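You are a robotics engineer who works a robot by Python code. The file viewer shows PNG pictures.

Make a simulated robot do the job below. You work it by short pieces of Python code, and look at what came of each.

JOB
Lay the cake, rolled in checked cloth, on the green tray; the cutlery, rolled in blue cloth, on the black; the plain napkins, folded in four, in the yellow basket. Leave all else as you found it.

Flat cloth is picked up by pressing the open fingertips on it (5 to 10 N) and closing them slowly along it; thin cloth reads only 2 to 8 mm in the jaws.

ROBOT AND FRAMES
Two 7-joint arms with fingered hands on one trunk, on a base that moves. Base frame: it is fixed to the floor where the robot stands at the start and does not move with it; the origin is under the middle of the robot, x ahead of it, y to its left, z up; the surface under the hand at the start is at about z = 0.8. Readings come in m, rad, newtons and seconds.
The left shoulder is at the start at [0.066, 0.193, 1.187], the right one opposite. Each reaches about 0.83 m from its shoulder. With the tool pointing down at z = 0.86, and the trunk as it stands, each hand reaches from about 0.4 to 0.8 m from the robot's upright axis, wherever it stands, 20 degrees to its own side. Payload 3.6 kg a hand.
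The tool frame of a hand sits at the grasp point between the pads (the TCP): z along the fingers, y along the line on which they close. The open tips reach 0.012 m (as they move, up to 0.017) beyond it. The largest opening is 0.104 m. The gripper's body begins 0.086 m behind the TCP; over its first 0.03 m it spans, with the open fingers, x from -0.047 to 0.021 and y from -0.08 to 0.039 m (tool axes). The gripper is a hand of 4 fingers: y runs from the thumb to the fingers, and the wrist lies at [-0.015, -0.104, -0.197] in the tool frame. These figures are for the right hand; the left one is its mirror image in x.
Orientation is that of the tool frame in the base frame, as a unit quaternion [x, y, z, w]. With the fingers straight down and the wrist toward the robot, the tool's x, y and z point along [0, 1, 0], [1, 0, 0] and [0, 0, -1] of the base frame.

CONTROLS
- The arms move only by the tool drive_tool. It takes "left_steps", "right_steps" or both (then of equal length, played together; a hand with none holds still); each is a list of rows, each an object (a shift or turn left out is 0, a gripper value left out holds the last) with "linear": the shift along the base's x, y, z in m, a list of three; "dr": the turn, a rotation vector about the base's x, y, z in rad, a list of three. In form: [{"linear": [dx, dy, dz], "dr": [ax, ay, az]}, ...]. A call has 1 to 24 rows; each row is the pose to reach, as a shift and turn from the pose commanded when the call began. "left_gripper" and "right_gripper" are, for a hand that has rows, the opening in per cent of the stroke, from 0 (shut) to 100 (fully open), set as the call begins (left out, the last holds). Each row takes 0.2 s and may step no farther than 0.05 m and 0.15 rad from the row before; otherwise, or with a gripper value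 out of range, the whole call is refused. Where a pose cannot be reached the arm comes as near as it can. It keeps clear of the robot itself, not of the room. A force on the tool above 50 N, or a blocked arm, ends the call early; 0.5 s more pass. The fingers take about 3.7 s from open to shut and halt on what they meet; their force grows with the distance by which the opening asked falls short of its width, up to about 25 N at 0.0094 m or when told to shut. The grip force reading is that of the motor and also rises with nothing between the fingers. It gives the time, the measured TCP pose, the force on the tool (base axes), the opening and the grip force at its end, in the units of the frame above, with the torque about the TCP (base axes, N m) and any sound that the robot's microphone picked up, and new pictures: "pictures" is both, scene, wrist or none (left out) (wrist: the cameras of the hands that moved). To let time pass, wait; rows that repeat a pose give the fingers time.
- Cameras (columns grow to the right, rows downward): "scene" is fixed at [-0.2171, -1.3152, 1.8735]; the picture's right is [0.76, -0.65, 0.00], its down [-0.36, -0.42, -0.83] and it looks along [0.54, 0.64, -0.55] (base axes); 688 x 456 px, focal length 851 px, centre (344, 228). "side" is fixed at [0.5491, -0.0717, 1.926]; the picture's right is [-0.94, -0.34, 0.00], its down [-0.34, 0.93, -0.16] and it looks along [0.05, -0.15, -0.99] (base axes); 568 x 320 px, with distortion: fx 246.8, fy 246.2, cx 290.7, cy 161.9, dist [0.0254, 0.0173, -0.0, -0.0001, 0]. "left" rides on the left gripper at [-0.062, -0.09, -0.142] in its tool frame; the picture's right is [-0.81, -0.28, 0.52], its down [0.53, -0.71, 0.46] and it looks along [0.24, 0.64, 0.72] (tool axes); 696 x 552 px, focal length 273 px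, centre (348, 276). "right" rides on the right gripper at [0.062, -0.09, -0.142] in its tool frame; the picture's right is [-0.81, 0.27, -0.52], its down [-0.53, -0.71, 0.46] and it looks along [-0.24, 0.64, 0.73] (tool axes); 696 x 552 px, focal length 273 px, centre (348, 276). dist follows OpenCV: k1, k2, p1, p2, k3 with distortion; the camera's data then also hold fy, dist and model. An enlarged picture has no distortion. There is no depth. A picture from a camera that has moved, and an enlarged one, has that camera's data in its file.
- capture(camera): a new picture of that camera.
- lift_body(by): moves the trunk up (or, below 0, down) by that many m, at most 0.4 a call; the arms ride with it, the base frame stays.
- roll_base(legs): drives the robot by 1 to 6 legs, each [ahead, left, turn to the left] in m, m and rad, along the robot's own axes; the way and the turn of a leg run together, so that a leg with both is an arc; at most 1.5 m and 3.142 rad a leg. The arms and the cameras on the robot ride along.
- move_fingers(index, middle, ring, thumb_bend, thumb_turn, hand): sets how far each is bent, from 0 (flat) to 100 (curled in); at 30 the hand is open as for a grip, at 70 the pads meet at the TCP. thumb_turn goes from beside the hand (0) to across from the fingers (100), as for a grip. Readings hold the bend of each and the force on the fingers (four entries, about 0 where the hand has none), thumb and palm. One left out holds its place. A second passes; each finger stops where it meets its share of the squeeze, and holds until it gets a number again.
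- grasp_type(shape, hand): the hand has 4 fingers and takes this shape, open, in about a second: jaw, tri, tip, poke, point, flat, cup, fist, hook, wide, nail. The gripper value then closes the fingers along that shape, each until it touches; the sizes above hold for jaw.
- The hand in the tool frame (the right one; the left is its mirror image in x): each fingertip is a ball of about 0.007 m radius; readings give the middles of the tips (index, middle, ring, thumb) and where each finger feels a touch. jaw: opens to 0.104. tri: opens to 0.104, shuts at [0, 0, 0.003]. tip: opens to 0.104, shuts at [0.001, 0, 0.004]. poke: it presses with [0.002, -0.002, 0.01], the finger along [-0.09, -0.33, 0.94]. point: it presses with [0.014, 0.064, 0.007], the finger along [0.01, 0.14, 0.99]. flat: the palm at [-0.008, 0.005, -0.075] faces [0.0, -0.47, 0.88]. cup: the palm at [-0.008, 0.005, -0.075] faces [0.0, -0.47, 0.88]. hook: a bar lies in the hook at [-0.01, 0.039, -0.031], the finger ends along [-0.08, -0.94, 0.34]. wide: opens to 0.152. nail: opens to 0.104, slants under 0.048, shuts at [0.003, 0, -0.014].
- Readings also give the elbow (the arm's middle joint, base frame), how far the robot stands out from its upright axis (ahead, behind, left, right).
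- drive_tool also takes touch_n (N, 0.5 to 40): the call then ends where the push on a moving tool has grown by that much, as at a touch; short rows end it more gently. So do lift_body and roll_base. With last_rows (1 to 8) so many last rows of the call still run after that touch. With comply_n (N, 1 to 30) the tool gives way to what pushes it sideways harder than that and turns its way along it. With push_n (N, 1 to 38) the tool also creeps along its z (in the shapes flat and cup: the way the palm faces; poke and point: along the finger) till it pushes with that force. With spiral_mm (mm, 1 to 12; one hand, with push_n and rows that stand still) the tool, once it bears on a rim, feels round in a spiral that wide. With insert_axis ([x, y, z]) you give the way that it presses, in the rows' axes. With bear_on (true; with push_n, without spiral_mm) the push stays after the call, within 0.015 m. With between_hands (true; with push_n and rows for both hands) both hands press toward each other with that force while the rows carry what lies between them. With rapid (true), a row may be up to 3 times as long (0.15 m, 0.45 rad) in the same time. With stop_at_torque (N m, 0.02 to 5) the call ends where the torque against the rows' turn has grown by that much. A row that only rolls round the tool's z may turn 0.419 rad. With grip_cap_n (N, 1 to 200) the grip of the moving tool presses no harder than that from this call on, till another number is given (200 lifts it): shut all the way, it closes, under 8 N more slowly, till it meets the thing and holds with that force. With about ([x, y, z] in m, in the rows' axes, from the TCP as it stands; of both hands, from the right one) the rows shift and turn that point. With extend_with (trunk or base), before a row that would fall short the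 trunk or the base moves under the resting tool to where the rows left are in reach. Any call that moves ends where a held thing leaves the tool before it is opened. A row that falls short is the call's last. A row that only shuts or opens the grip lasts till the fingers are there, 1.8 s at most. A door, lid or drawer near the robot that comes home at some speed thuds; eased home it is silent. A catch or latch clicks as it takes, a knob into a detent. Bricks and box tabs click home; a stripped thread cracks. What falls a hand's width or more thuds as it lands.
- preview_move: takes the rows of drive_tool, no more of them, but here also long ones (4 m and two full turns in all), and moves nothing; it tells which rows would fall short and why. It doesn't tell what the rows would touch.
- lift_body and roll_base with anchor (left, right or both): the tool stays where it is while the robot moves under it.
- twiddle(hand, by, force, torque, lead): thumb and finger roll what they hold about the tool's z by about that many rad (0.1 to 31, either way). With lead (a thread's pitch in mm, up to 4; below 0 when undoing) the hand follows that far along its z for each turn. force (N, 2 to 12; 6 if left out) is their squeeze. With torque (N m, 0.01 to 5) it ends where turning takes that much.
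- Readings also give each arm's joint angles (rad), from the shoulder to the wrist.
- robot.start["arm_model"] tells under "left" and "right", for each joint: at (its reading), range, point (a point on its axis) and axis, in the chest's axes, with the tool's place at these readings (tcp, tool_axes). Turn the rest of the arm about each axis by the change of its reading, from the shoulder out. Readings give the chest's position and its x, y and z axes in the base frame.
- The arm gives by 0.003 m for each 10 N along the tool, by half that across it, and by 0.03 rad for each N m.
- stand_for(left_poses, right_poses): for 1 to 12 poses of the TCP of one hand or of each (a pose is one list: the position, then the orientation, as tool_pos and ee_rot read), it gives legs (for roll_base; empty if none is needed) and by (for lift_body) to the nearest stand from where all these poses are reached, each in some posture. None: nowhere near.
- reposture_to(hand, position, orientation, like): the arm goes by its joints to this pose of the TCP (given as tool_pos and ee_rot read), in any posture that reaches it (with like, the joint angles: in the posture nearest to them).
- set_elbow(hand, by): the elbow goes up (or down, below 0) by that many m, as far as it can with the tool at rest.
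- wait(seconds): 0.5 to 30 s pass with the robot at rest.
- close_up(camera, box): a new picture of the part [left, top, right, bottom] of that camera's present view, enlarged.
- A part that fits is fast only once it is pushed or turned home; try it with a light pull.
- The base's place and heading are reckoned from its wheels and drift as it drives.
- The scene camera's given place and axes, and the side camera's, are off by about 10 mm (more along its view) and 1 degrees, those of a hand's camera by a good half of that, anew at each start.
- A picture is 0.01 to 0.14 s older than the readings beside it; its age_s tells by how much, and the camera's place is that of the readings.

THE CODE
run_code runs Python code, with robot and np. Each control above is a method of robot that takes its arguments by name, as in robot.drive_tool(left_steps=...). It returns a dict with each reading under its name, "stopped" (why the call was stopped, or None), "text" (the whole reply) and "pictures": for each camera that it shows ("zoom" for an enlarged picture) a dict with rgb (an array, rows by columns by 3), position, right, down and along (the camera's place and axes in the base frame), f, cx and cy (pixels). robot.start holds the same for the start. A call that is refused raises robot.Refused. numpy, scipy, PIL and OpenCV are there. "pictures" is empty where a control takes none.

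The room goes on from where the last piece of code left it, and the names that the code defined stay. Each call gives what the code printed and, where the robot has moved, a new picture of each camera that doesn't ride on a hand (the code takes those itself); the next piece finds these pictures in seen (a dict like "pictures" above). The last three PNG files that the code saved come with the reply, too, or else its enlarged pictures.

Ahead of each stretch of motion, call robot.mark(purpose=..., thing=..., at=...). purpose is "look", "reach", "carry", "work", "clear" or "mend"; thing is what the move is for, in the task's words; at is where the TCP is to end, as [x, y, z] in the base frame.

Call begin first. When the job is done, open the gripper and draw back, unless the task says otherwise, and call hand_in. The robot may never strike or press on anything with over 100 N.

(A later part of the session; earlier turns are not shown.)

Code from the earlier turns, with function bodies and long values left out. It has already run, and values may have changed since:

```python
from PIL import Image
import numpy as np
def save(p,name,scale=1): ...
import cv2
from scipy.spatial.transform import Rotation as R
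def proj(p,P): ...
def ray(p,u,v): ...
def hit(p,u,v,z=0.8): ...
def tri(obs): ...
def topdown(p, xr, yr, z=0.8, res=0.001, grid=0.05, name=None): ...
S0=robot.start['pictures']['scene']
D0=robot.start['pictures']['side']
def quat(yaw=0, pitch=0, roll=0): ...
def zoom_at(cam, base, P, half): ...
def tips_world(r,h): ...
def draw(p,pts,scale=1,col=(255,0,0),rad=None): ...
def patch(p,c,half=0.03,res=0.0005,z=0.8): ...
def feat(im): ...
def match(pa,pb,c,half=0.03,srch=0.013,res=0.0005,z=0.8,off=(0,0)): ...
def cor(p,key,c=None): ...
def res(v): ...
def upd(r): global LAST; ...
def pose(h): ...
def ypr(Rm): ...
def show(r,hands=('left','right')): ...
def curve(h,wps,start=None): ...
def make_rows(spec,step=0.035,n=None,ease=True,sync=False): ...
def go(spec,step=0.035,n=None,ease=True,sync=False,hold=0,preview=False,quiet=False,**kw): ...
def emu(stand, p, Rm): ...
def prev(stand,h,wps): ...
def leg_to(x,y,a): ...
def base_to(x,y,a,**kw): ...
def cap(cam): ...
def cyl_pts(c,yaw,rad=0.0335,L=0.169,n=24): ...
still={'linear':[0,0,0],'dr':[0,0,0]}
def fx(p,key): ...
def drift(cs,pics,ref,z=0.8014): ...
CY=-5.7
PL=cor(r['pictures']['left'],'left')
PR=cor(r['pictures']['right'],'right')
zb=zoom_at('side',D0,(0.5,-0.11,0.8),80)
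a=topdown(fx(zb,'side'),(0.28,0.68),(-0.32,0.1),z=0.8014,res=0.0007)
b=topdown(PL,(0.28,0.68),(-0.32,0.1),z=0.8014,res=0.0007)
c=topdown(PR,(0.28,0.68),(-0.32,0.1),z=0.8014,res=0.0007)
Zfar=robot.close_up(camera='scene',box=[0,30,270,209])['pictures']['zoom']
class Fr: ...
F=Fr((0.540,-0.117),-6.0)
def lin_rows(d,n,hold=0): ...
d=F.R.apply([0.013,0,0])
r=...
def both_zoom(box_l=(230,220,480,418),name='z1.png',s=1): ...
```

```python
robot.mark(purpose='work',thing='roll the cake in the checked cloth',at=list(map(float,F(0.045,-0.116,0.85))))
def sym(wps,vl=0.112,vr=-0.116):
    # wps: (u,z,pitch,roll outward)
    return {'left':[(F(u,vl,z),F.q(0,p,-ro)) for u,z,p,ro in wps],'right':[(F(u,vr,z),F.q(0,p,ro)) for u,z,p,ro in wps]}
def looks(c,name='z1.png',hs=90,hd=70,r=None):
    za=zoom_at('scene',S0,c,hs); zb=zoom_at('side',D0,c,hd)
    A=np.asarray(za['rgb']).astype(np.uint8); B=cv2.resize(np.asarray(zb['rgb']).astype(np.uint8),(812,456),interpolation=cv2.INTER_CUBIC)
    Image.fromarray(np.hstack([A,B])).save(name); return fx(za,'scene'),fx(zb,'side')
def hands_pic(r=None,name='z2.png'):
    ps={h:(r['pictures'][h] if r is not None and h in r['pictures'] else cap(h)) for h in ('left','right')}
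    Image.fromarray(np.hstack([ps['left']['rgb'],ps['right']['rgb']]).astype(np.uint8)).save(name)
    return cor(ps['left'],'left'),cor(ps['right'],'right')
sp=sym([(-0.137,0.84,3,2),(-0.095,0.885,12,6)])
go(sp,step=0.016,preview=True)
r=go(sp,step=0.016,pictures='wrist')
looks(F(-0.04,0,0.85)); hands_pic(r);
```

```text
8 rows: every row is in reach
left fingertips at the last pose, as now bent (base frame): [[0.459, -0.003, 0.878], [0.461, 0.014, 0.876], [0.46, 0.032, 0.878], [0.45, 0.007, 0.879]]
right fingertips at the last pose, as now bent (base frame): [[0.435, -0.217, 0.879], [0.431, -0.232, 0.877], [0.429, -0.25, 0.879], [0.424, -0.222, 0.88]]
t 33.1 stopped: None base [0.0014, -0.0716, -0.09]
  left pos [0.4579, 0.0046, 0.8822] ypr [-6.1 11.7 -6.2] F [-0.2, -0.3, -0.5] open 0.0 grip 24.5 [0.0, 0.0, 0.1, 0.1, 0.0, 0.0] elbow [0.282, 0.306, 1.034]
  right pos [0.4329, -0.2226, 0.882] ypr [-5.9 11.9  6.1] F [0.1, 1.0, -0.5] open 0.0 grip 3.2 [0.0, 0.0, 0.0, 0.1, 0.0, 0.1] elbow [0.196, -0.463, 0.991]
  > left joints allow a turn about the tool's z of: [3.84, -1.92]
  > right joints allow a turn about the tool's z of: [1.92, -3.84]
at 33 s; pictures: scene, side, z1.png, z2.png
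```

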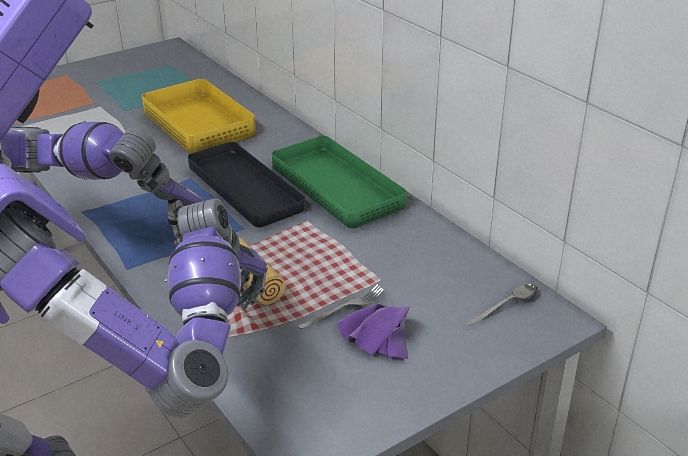

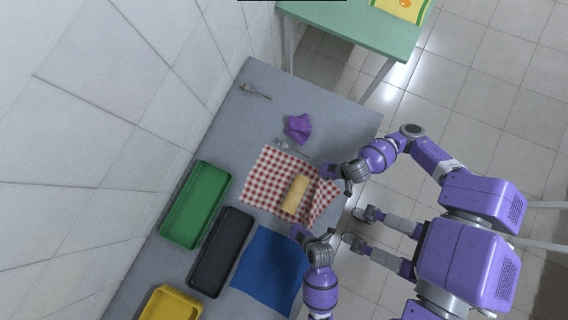

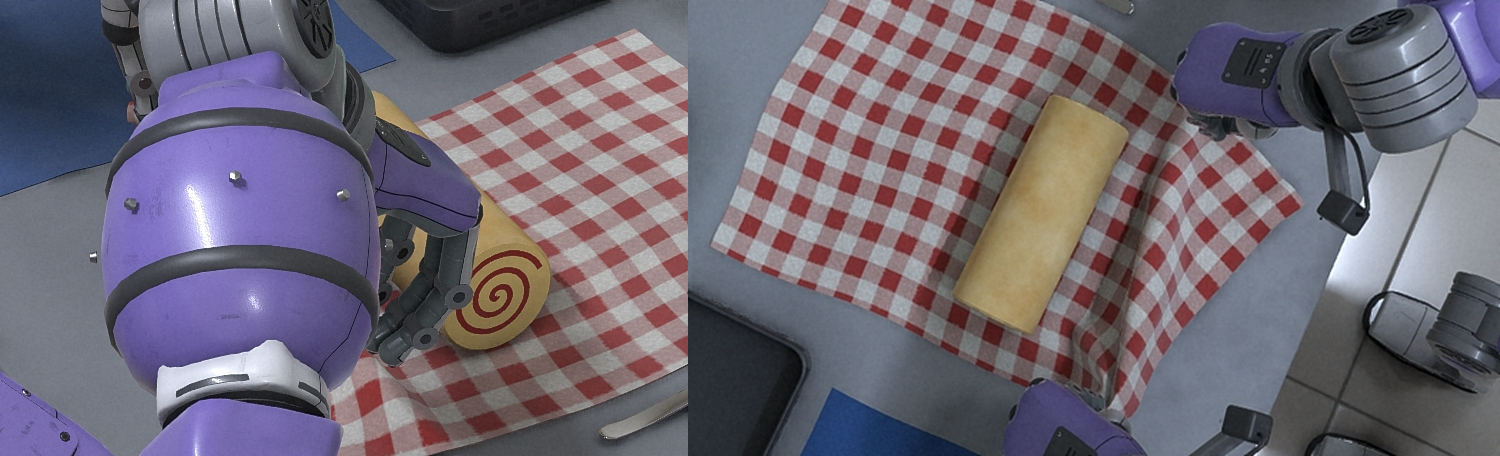

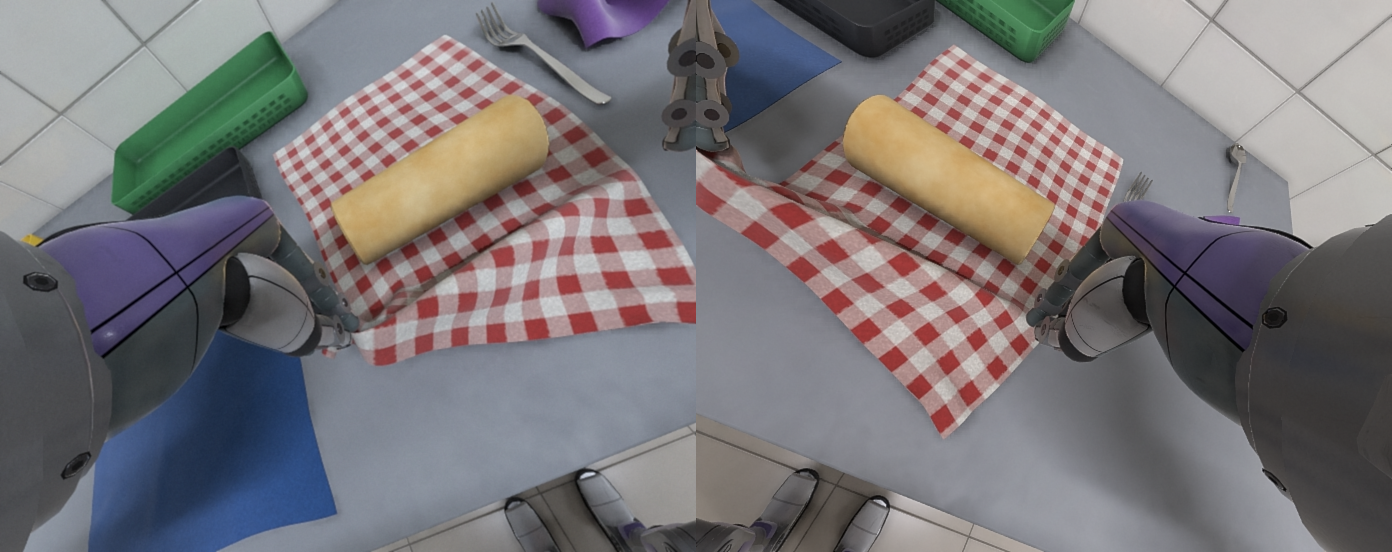

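```python
za,zb=looks(F(-0.1,-0.03,0.82),hs=90,hd=60); PL,PR=hands_pic()
a=topdown(zb,(0.28,0.62),(-0.32,0.1),z=0.8014,res=0.0007); c=topdown(PR,(0.28,0.62),(-0.32,0.1),z=0.8014,res=0.0007)
Image.fromarray(np.hstack([a,c])).save('z3.png')
```

```text
at 33 s; pictures: z1.png, z2.png, z3.png
```

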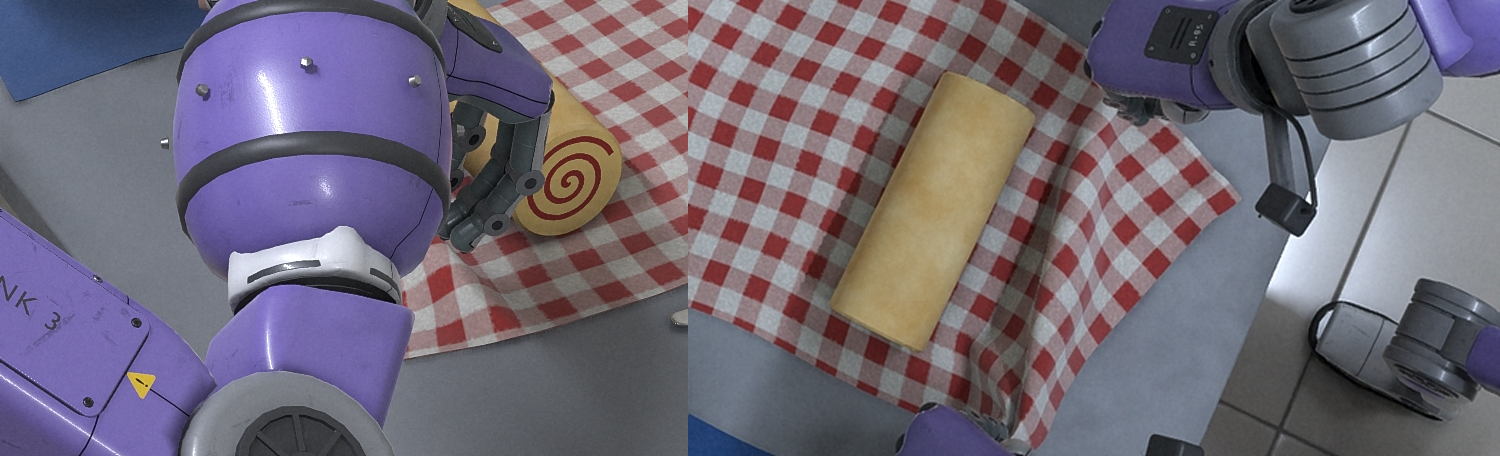

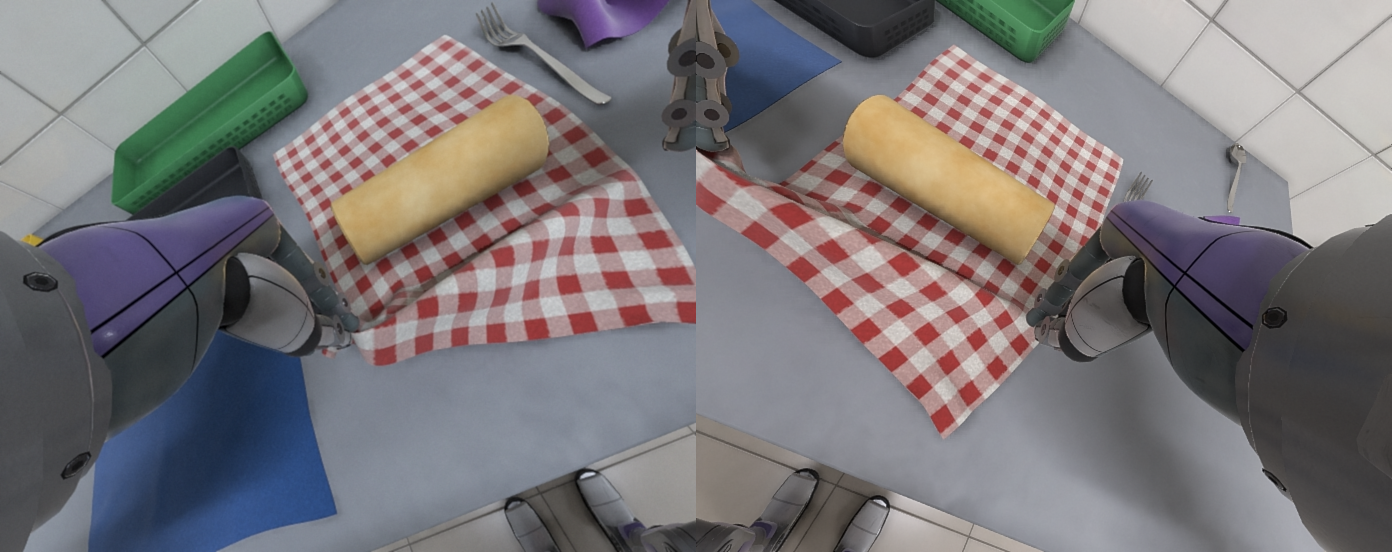

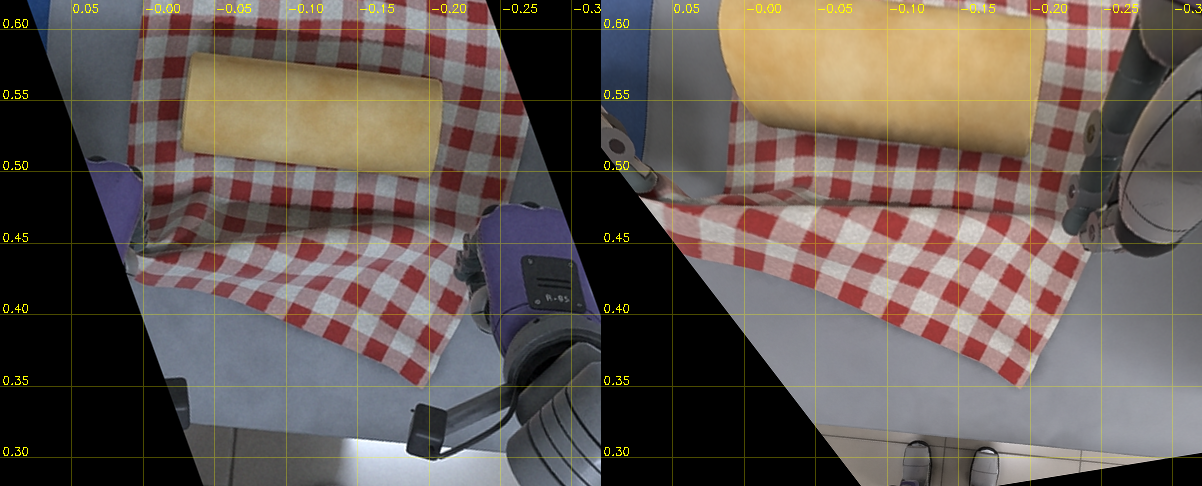

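```python
robot.mark(purpose='mend',thing='the slipped corner of the checked cloth',at=[0.395,-0.183,0.813])
G=Fr((0.348,-0.194),-25)
r=go({'right':[(G(0.045,0.022,0.86),quat(-14,3,2)),(G(0.038,0.028,0.835),quat(-20,-1,0)),(G(0.038,0.028,0.817),quat(-20,-1,0))]},step=0.013,right_gripper=37,pictures='wrist')
r=upd(robot.drive_tool(right_steps=[still]*2,push_n=7,pictures='wrist')); show(r,['right'])
b1=robot.close_up(camera='right',box=[216,220,466,418])['pictures']['zoom']
d=G.R.apply([0.008,0,0])
r=upd(robot.drive_tool(right_steps=lin_rows(d,7,2),right_gripper=0,push_n=7)); show(r)
print(r['right_fingertips'])
b2=robot.close_up(camera='right',box=[216,220,466,418])['pictures']['zoom']
Image.fromarray(np.hstack([b1['rgb'],b2['rgb']]).astype(np.uint8)).save('z1.png')
```

```text
t 36.1 stopped: None base [0.0014, -0.0716, -0.09]
  right pos [0.3939, -0.1849, 0.8174] ypr [-20.2  -0.7  -0. ] F [-0.1, -0.2, 0.0] open 0.0378 grip 0.0 [0.1, 0.1, 0.1, 0.0, 0.0, 0.1] elbow [0.175, -0.418, 0.943]
  > right joints allow a turn about the tool's z of: [0.873, -4.887]
t 36.8 stopped: None base [0.0014, -0.0716, -0.09]
  right pos [0.3941, -0.1848, 0.813] ypr [-20.2  -0.7  -0. ] F [-0.3, -0.3, 2.1] open 0.0378 grip 0.1 [0.0, 0.0, 0.0, 0.1, 0.0, 0.0] elbow [0.174, -0.419, 0.942]
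  > right joints allow a turn about the tool's z of: [0.873, -4.887]
t 39.1 stopped: None base [0.0014, -0.0716, -0.09]
  left pos [0.4577, 0.0048, 0.8818] ypr [-5.9 11.7 -6.2] F [-0.1, -0.2, -0.7] open 0.0 grip 25.1 [0.0, 0.0, 0.0, 0.0, 0.0, 0.0] elbow [0.284, 0.308, 1.038]
  right pos [0.4015, -0.1885, 0.8118] ypr [-20.2  -0.6   0. ] F [-0.8, 0.5, 2.7] open 0.0 grip 24.9 [0.0, 0.0, 0.0, 0.0, 0.0, 0.0] elbow [0.175, -0.42, 0.944]
  > right joints allow a turn about the tool's z of: [0.349, -4.712]
[[0.0064, -0.003, 0.0023], [-0.0103, -0.0033, 0.0024], [-0.0285, -0.0003, -0.0004], [-0.0024, -0.0028, 0.0011]]
at 40 s; pictures: scene, side, z1.png
```

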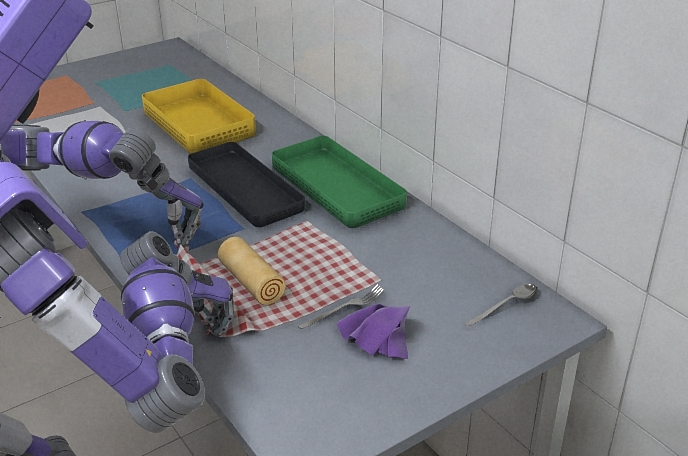

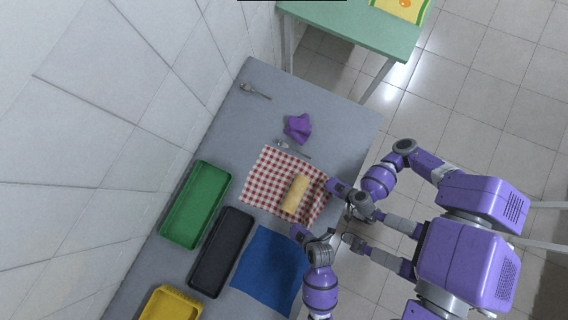

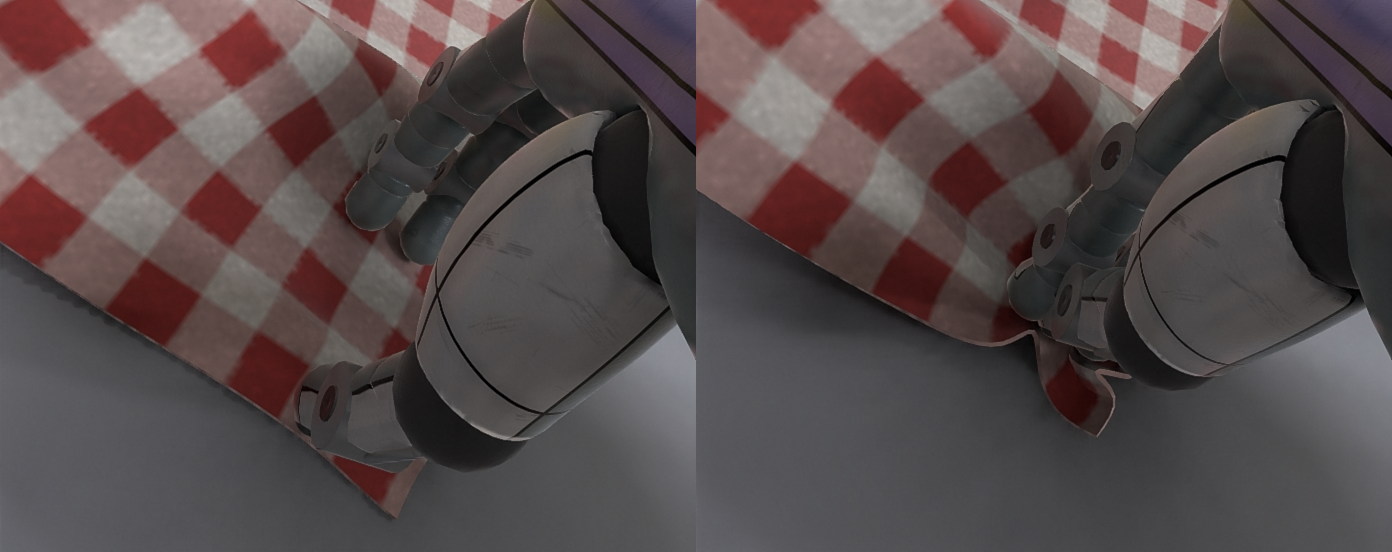

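```python
robot.mark(purpose='work',thing='roll the cake in the checked cloth',at=list(map(float,F(0.045,-0.112,0.85))))
r=go({'right':[((0.403,-0.19,0.835),quat(-18,2,1)),(F(-0.095,-0.104,0.882),F.q(-2,10,4))]},step=0.012,pictures='wrist')
print(r['right_fingertips'],r['left_fingertips'],r['left_finger_force'])
looks(F(-0.04,0,0.85)); hands_pic(r); both_zoom(name='z3.png');
```

```text
t 42.4 stopped: None base [0.0014, -0.0716, -0.09]
  right pos [0.4344, -0.2107, 0.8805] ypr [-8.4  9.6  3.9] F [0.2, 0.7, -0.5] open 0.0 grip 2.7 [0.1, 0.0, 0.0, 0.0, 0.0, 0.0] elbow [0.205, -0.449, 0.985]
  > right joints allow a turn about the tool's z of: [1.745, -4.014]
[[0.0071, 0.001, 0.0045], [-0.012, 0.003, 0.0052], [-0.028, 0.0039, -0.0002], [-0.0027, -0.004, -0.0001]] [[-0.006, 0.0013, 0.004], [0.0093, 0.0042, 0.0038], [0.0271, 0.0001, 0.0013], [0.003, -0.005, 0.0025]] 25.4
at 42 s; pictures: scene, side, z1.png, z2.png, z3.png
```

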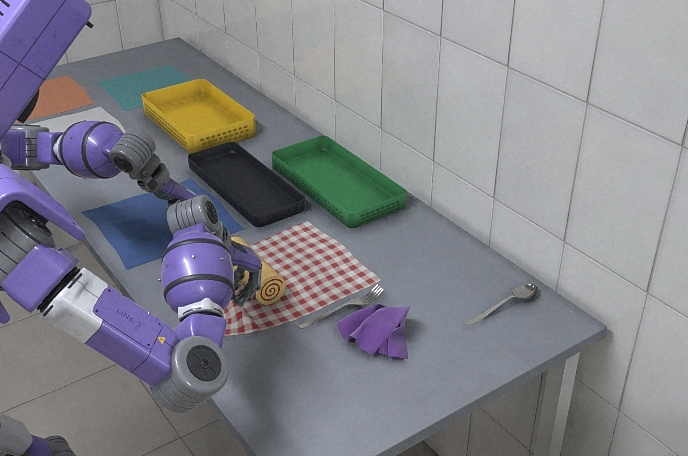

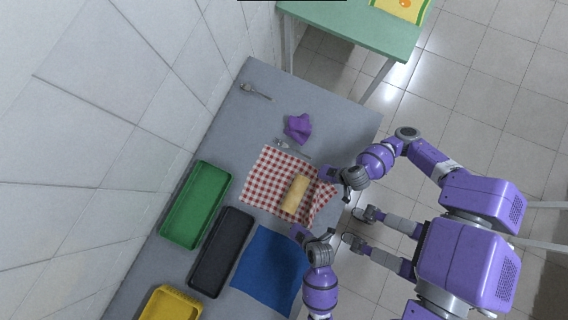

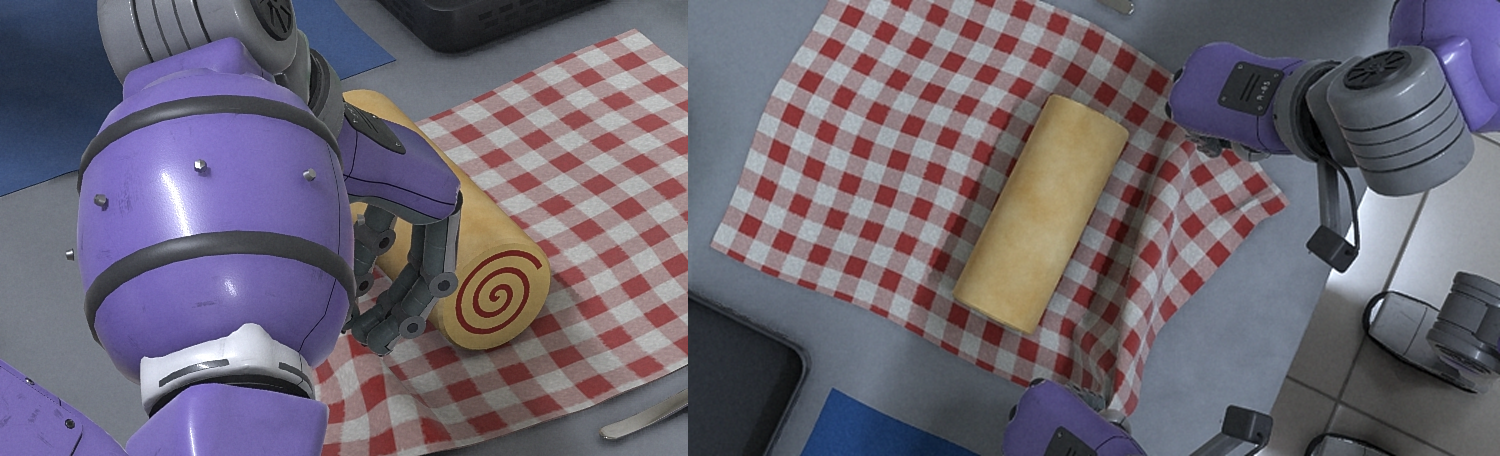

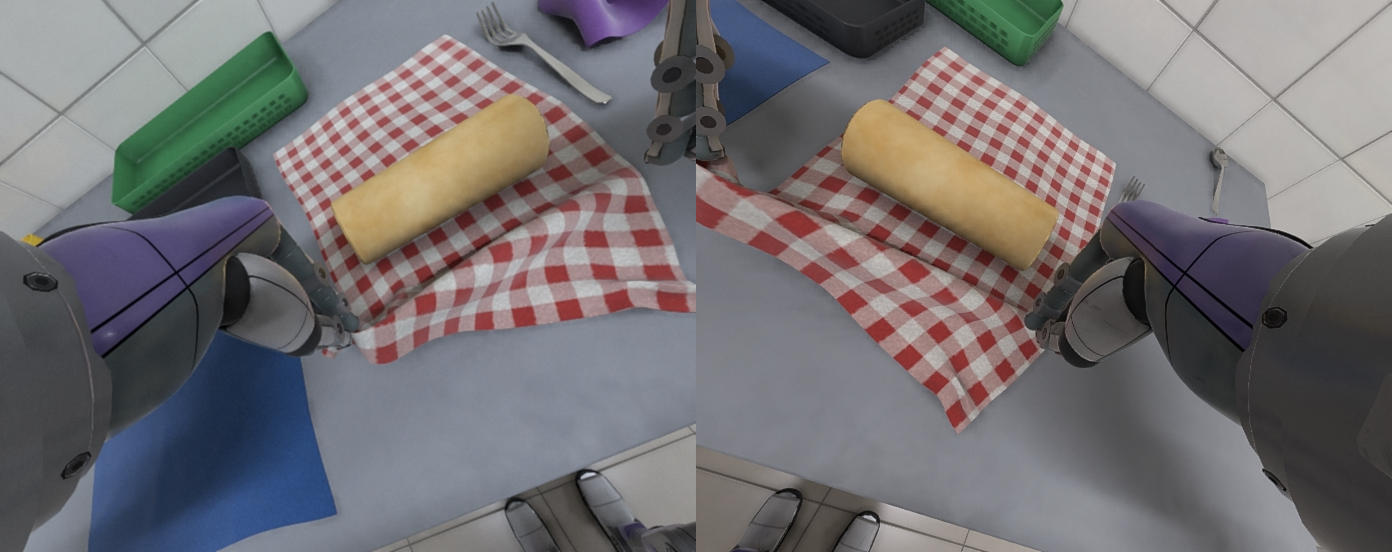

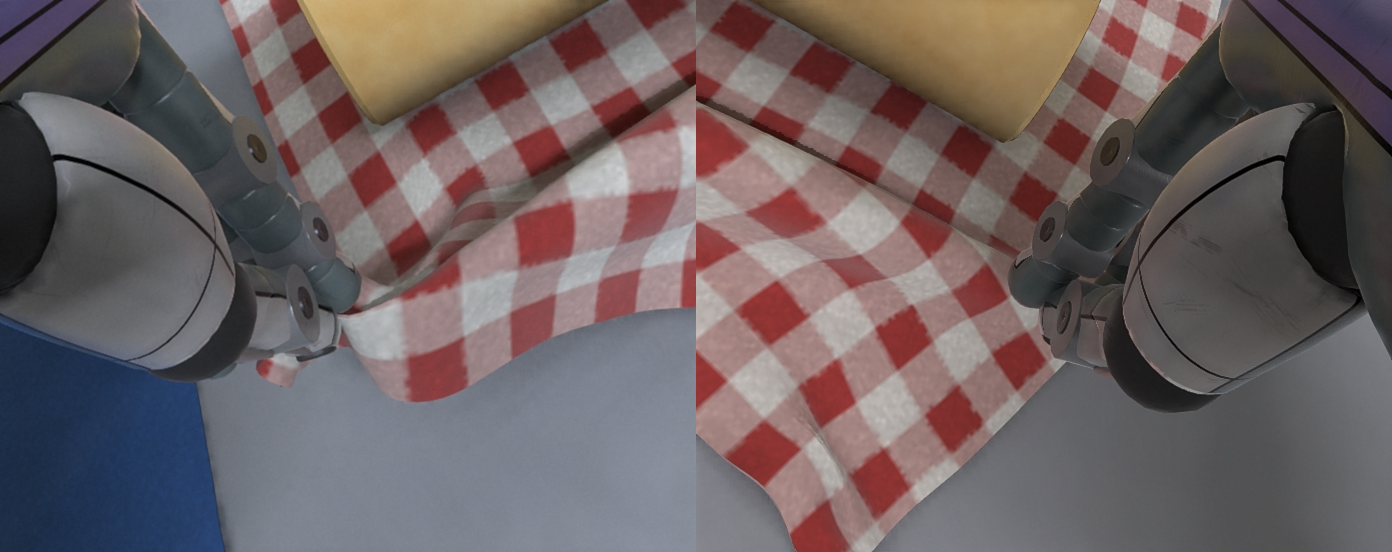

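```python
zb=fx(zoom_at('side',D0,F(-0.12,-0.05,0.8),50),'side'); PR=cor(cap('right'),'right')
a=topdown(zb,(0.3,0.55),(-0.3,-0.02),z=0.8014,res=0.0005,grid=0.025); c=topdown(PR,(0.3,0.55),(-0.3,-0.02),z=0.8014,res=0.0005,grid=0.025)
Image.fromarray(np.hstack([a,c])).save('z3.png')
```

```text
at 42 s; pictures: z3.png
```

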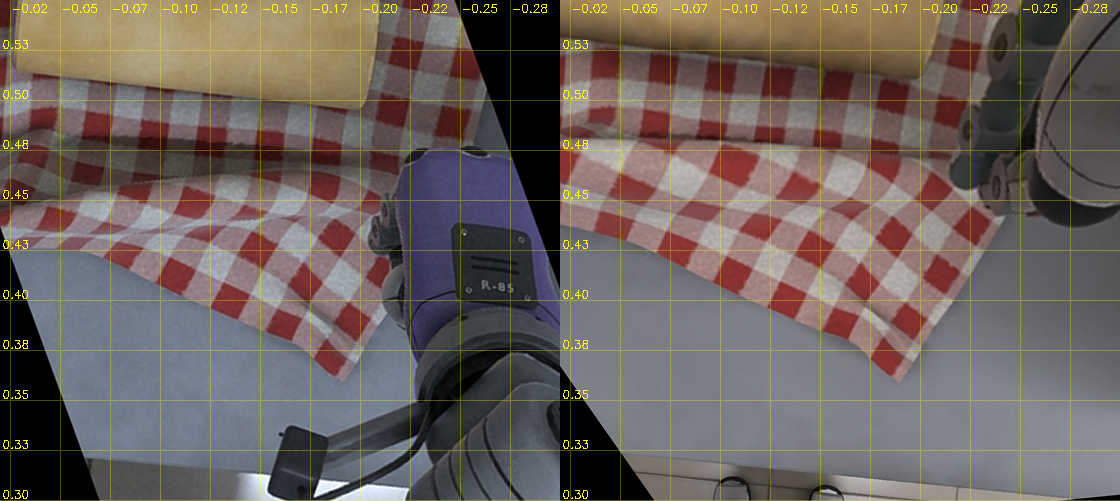

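```python
robot.mark(purpose='mend',thing='the slipped corner of the checked cloth',at=[0.413,-0.186,0.813])
G=Fr((0.359,-0.190),-28)
r=go({'right':[(G(0.05,0.024,0.85),quat(-17,2,1)),(G(0.047,0.03,0.83),quat(-22,-1,0)),(G(0.047,0.03,0.814),quat(-22,-1,0))]},step=0.012,right_gripper=52,quiet=True)
r=upd(robot.drive_tool(right_steps=[still]*5,push_n=8)); show(r,['right'])
def hz(h='right',box=(216,200,466,398)):
    b=list(box) if h=='right' else [696-box[2],box[1],696-box[0],box[3]]
    return robot.close_up(camera=h,box=b)['pictures']['zoom']
ims=[hz()['rgb']]
for g in (25,8):
    r=upd(robot.drive_tool(right_steps=[still]*4,right_gripper=g,push_n=8)); show(r,['right']); print(r['right_fingertips'])
    ims.append(hz()['rgb'])
Image.fromarray(np.hstack(ims).astype(np.uint8)).resize((1566,414)).save('z1.png')
Image.fromarray(ims[-1].astype(np.uint8)).save('z2.png')
looks(pose('right')[0],name='z3.png',hs=58,hd=48);
```

```text
t 46.6 stopped: None base [0.0014, -0.0716, -0.09]
  right pos [0.4149, -0.1851, 0.8122] ypr [-21.5  -0.4   0.2] F [-0.5, 0.2, 7.4] open 0.0543 grip 0.1 [0.0, 0.0, 0.1, 0.0, 0.0, 0.0] elbow [0.181, -0.41, 0.942]
  > right joints allow a turn about the tool's z of: [0.349, -4.712]
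t 48.9 stopped: None base [0.0014, -0.0716, -0.09]
  right pos [0.4163, -0.1852, 0.8111] ypr [-21.6  -1.    0.1] F [1.1, -1.4, 12.2] open 0.0144 grip 0.7 [0.1, 0.0, 0.1, 0.1, 0.4, 0.0] elbow [0.18, -0.41, 0.941]
  > right joints allow a turn about the tool's z of: [0.349, -4.712]
[[0.0064, 0.0106, 0.0032], [-0.0106, 0.0106, 0.0023], [-0.0268, 0.0077, 0.0006], [0.0002, -0.0117, 0.0009]]
t 50.4 stopped: None base [0.0014, -0.0716, -0.09]
  right pos [0.416, -0.1849, 0.8115] ypr [-21.5  -1.    0.2] F [0.5, -0.1, 9.3] open 0.0069 grip 1.8 [0.0, 0.0, 0.0, 0.1, 0.2, 0.1] elbow [0.181, -0.41, 0.941]
  > right joints allow a turn about the tool's z of: [0.349, -4.712]
[[0.0064, 0.0053, 0.0031], [-0.0105, 0.0066, 0.0032], [-0.0264, 0.0022, 0.0009], [-0.0004, -0.0092, 0.0021]]
at 50 s; pictures: scene, side, z1.png, z2.png, z3.png
```

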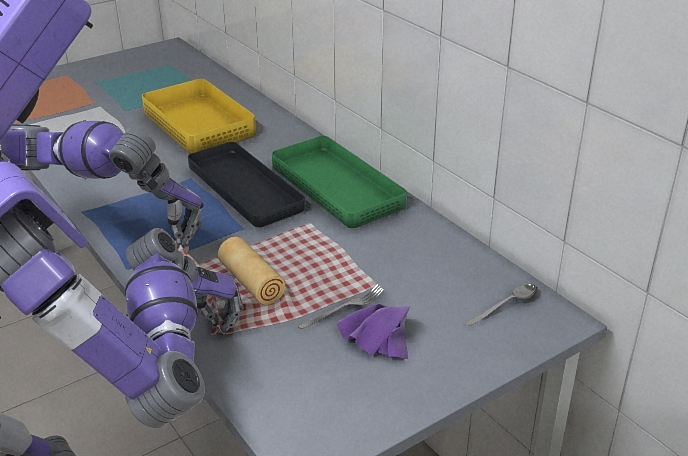

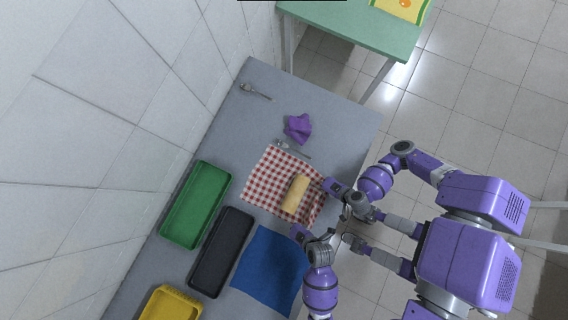

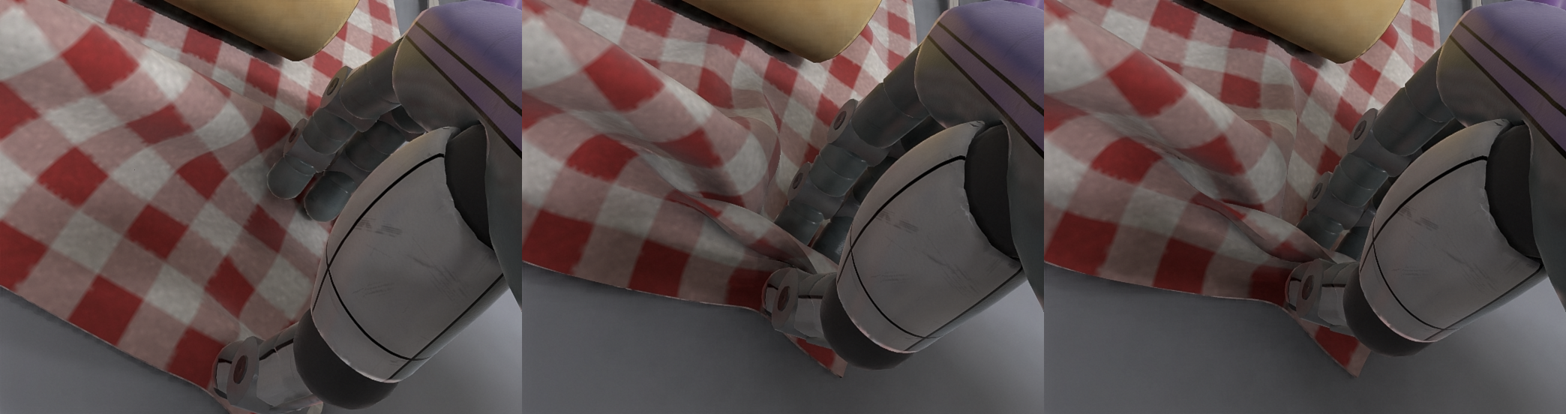

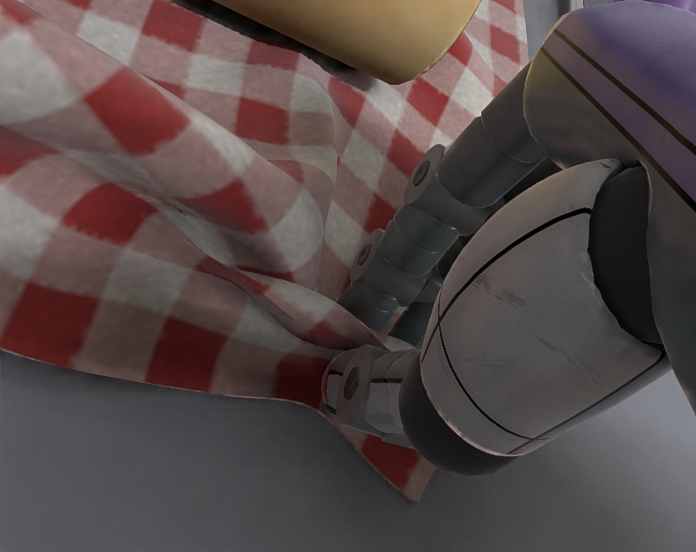

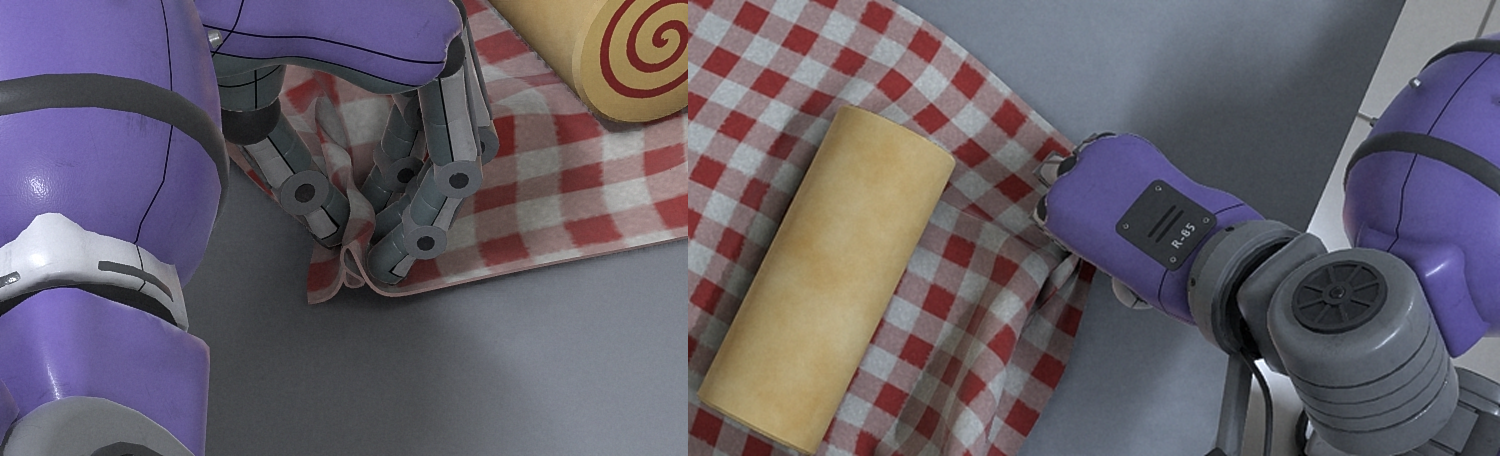

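```python
r=upd(robot.drive_tool(right_steps=[still]*3,right_gripper=0,grip_cap_n=10)); show(r,['right']); print(r['right_fingertips'])
robot.mark(purpose='work',thing='roll the cake in the checked cloth',at=list(map(float,F(0.045,-0.112,0.85))))
r=go({'right':[((0.418,-0.188,0.835),quat(-20,1,1)),(F(-0.085,-0.102,0.872),F.q(-5,8,3))]},step=0.012,pictures='wrist')
print(r['right_fingertips'],r['left_fingertips'],r['left_finger_force'])
looks(F(-0.04,0,0.85)); hands_pic(r); both_zoom(name='z3.png');
```

```text
t 51.4 stopped: None base [0.0014, -0.0716, -0.09]
  right pos [0.4157, -0.185, 0.8117] ypr [-21.5  -0.9   0.1] F [-0.6, -0.4, 9.1] open 0.0042 grip 10.0 [0.0, 0.1, 0.0, 0.0, 0.1, 0.1] elbow [0.181, -0.41, 0.941]
  > right joints allow a turn about the tool's z of: [0.349, -4.712]
[[0.0064, 0.0053, 0.0031], [-0.0103, 0.006, 0.0033], [-0.0276, 0.002, 0.0008], [0.0005, -0.0082, 0.0014]]
t 53.9 stopped: None base [0.0014, -0.0716, -0.09]
  right pos [0.4444, -0.21, 0.8681] ypr [-11.1   8.    2.9] F [0.0, 0.7, -0.4] open 0.0039 grip 10.2 [0.1, 0.1, 0.1, 0.0, 0.0, 0.1] elbow [0.203, -0.437, 0.974]
  > right joints allow a turn about the tool's z of: [0.349, -4.014]
[[0.0053, 0.0058, 0.0039], [-0.0103, 0.006, 0.0033], [-0.028, 0.001, 0.0005], [0.0019, -0.0091, 0.0019]] [[-0.006, 0.0013, 0.004], [0.0093, 0.0042, 0.0038], [0.0271, 0.0001, 0.0013], [0.0032, -0.0044, 0.0033]] 25.0
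at 55 s; pictures: scene, side, z1.png, z2.png, z3.png
```

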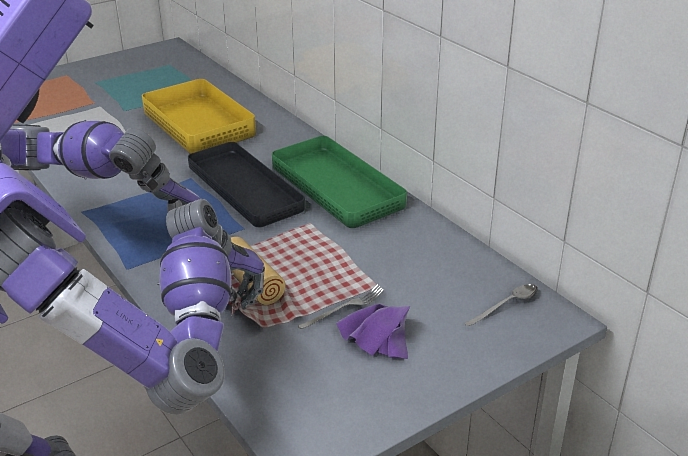

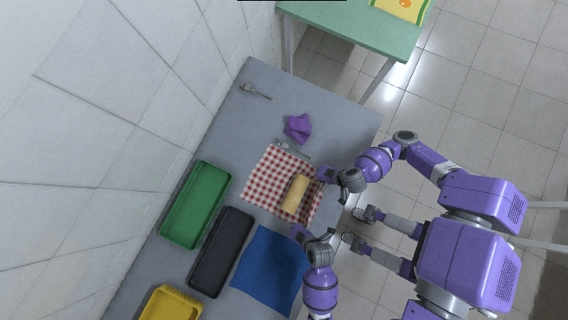

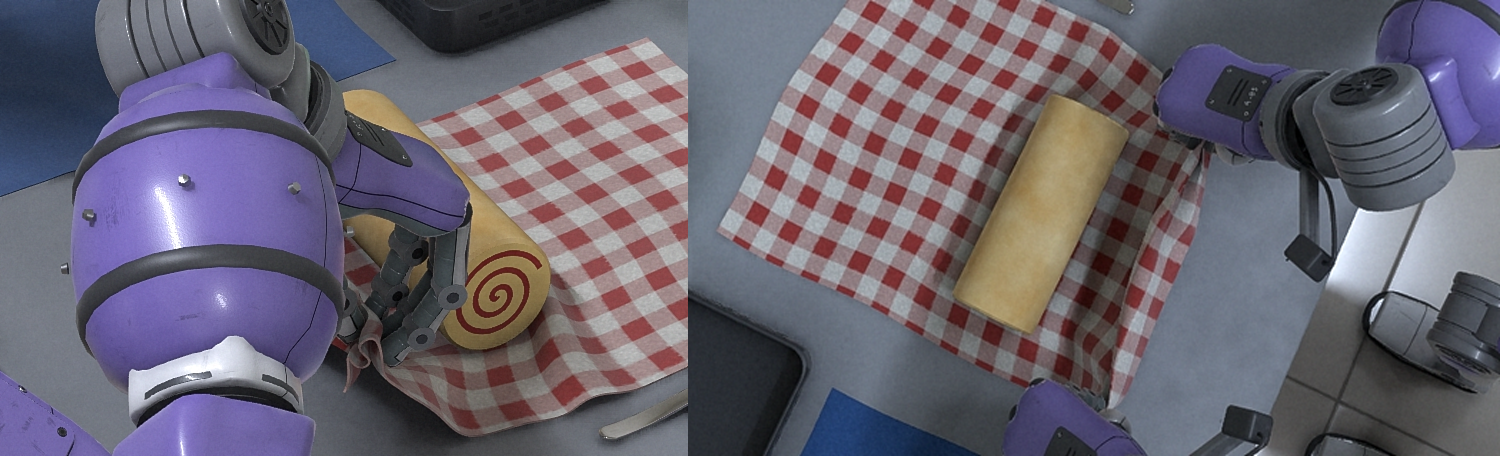

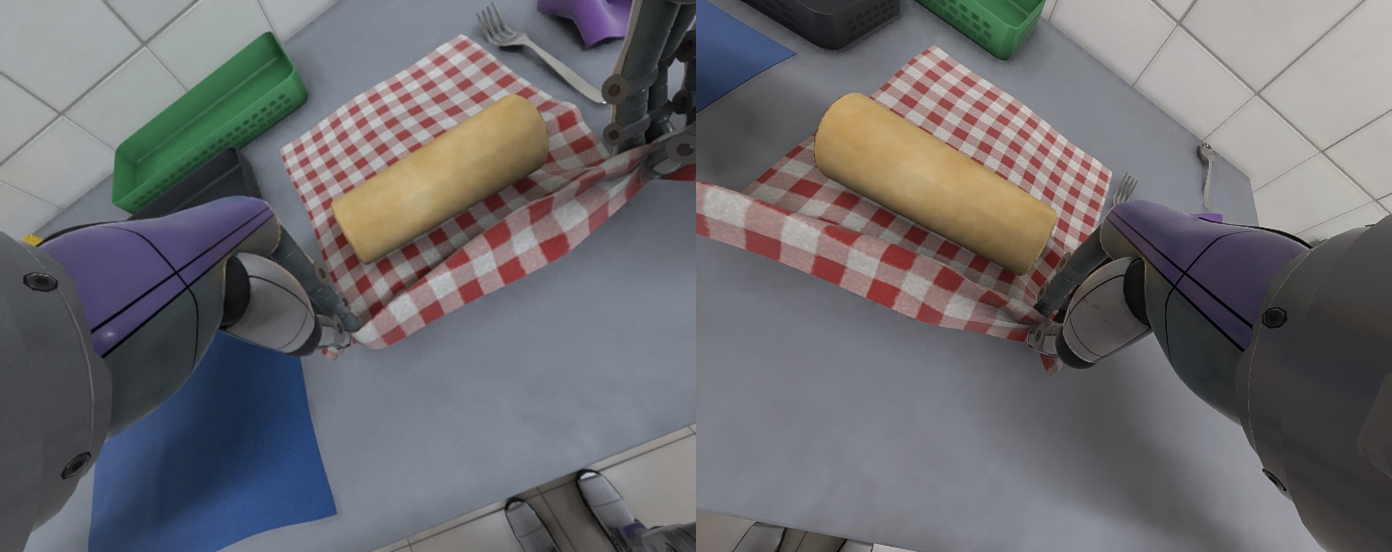

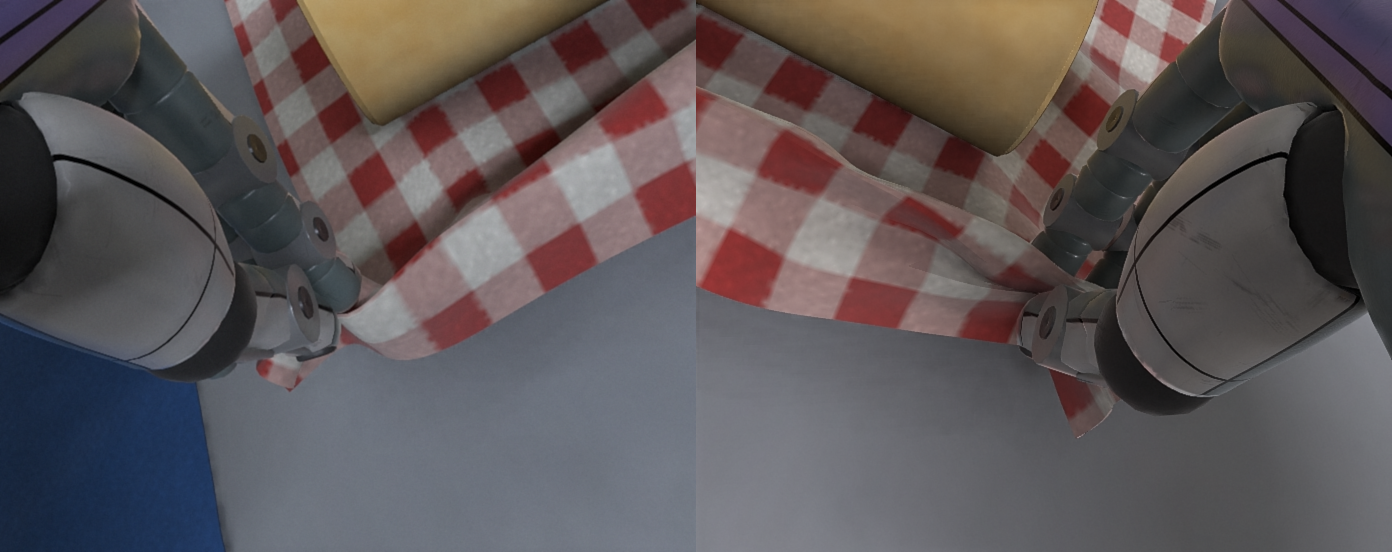

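```python
sp=sym([(-0.055,0.897,16,7),(-0.015,0.905,20,9),(0.025,0.893,24,10),(0.05,0.866,26,10)],vl=0.110,vr=-0.110)
go(sp,step=0.016,preview=True)
r=go(sp,step=0.014,sync=True,pictures='wrist')
looks(F(0.02,0,0.84)); hands_pic(r);
```

```text
14 rows: every row is in reach
left fingertips at the last pose, as now bent (base frame): [[0.6, -0.019, 0.863], [0.604, -0.004, 0.859], [0.604, 0.014, 0.86], [0.597, -0.009, 0.864]]
right fingertips at the last pose, as now bent (base frame): [[0.582, -0.225, 0.861], [0.581, -0.242, 0.859], [0.576, -0.259, 0.861], [0.57, -0.23, 0.868]]
t 58.3 stopped: None base [0.0014, -0.0716, -0.09]
  left pos [0.6015, -0.0132, 0.8662] ypr [-6.4 25.7 -9.8] F [0.5, -1.4, 0.8] open 0.0 grip 24.8 [0.0, 0.0, 0.1, 0.1, 0.1, 0.1] elbow [0.359, 0.2, 1.059]
  right pos [0.5778, -0.2312, 0.866] ypr [-6.  26.1  9.9] F [0.4, 2.9, 0.0] open 0.0039 grip 10.0 [0.0, 0.1, 0.0, 0.0, 0.0, 0.0] elbow [0.297, -0.38, 1.03]
  > left joints allow a turn about the tool's z of: [1.047, -1.222]
  > right joints allow a turn about the tool's z of: [1.222, -1.047]
at 58 s; pictures: scene, side, z1.png, z2.png
```

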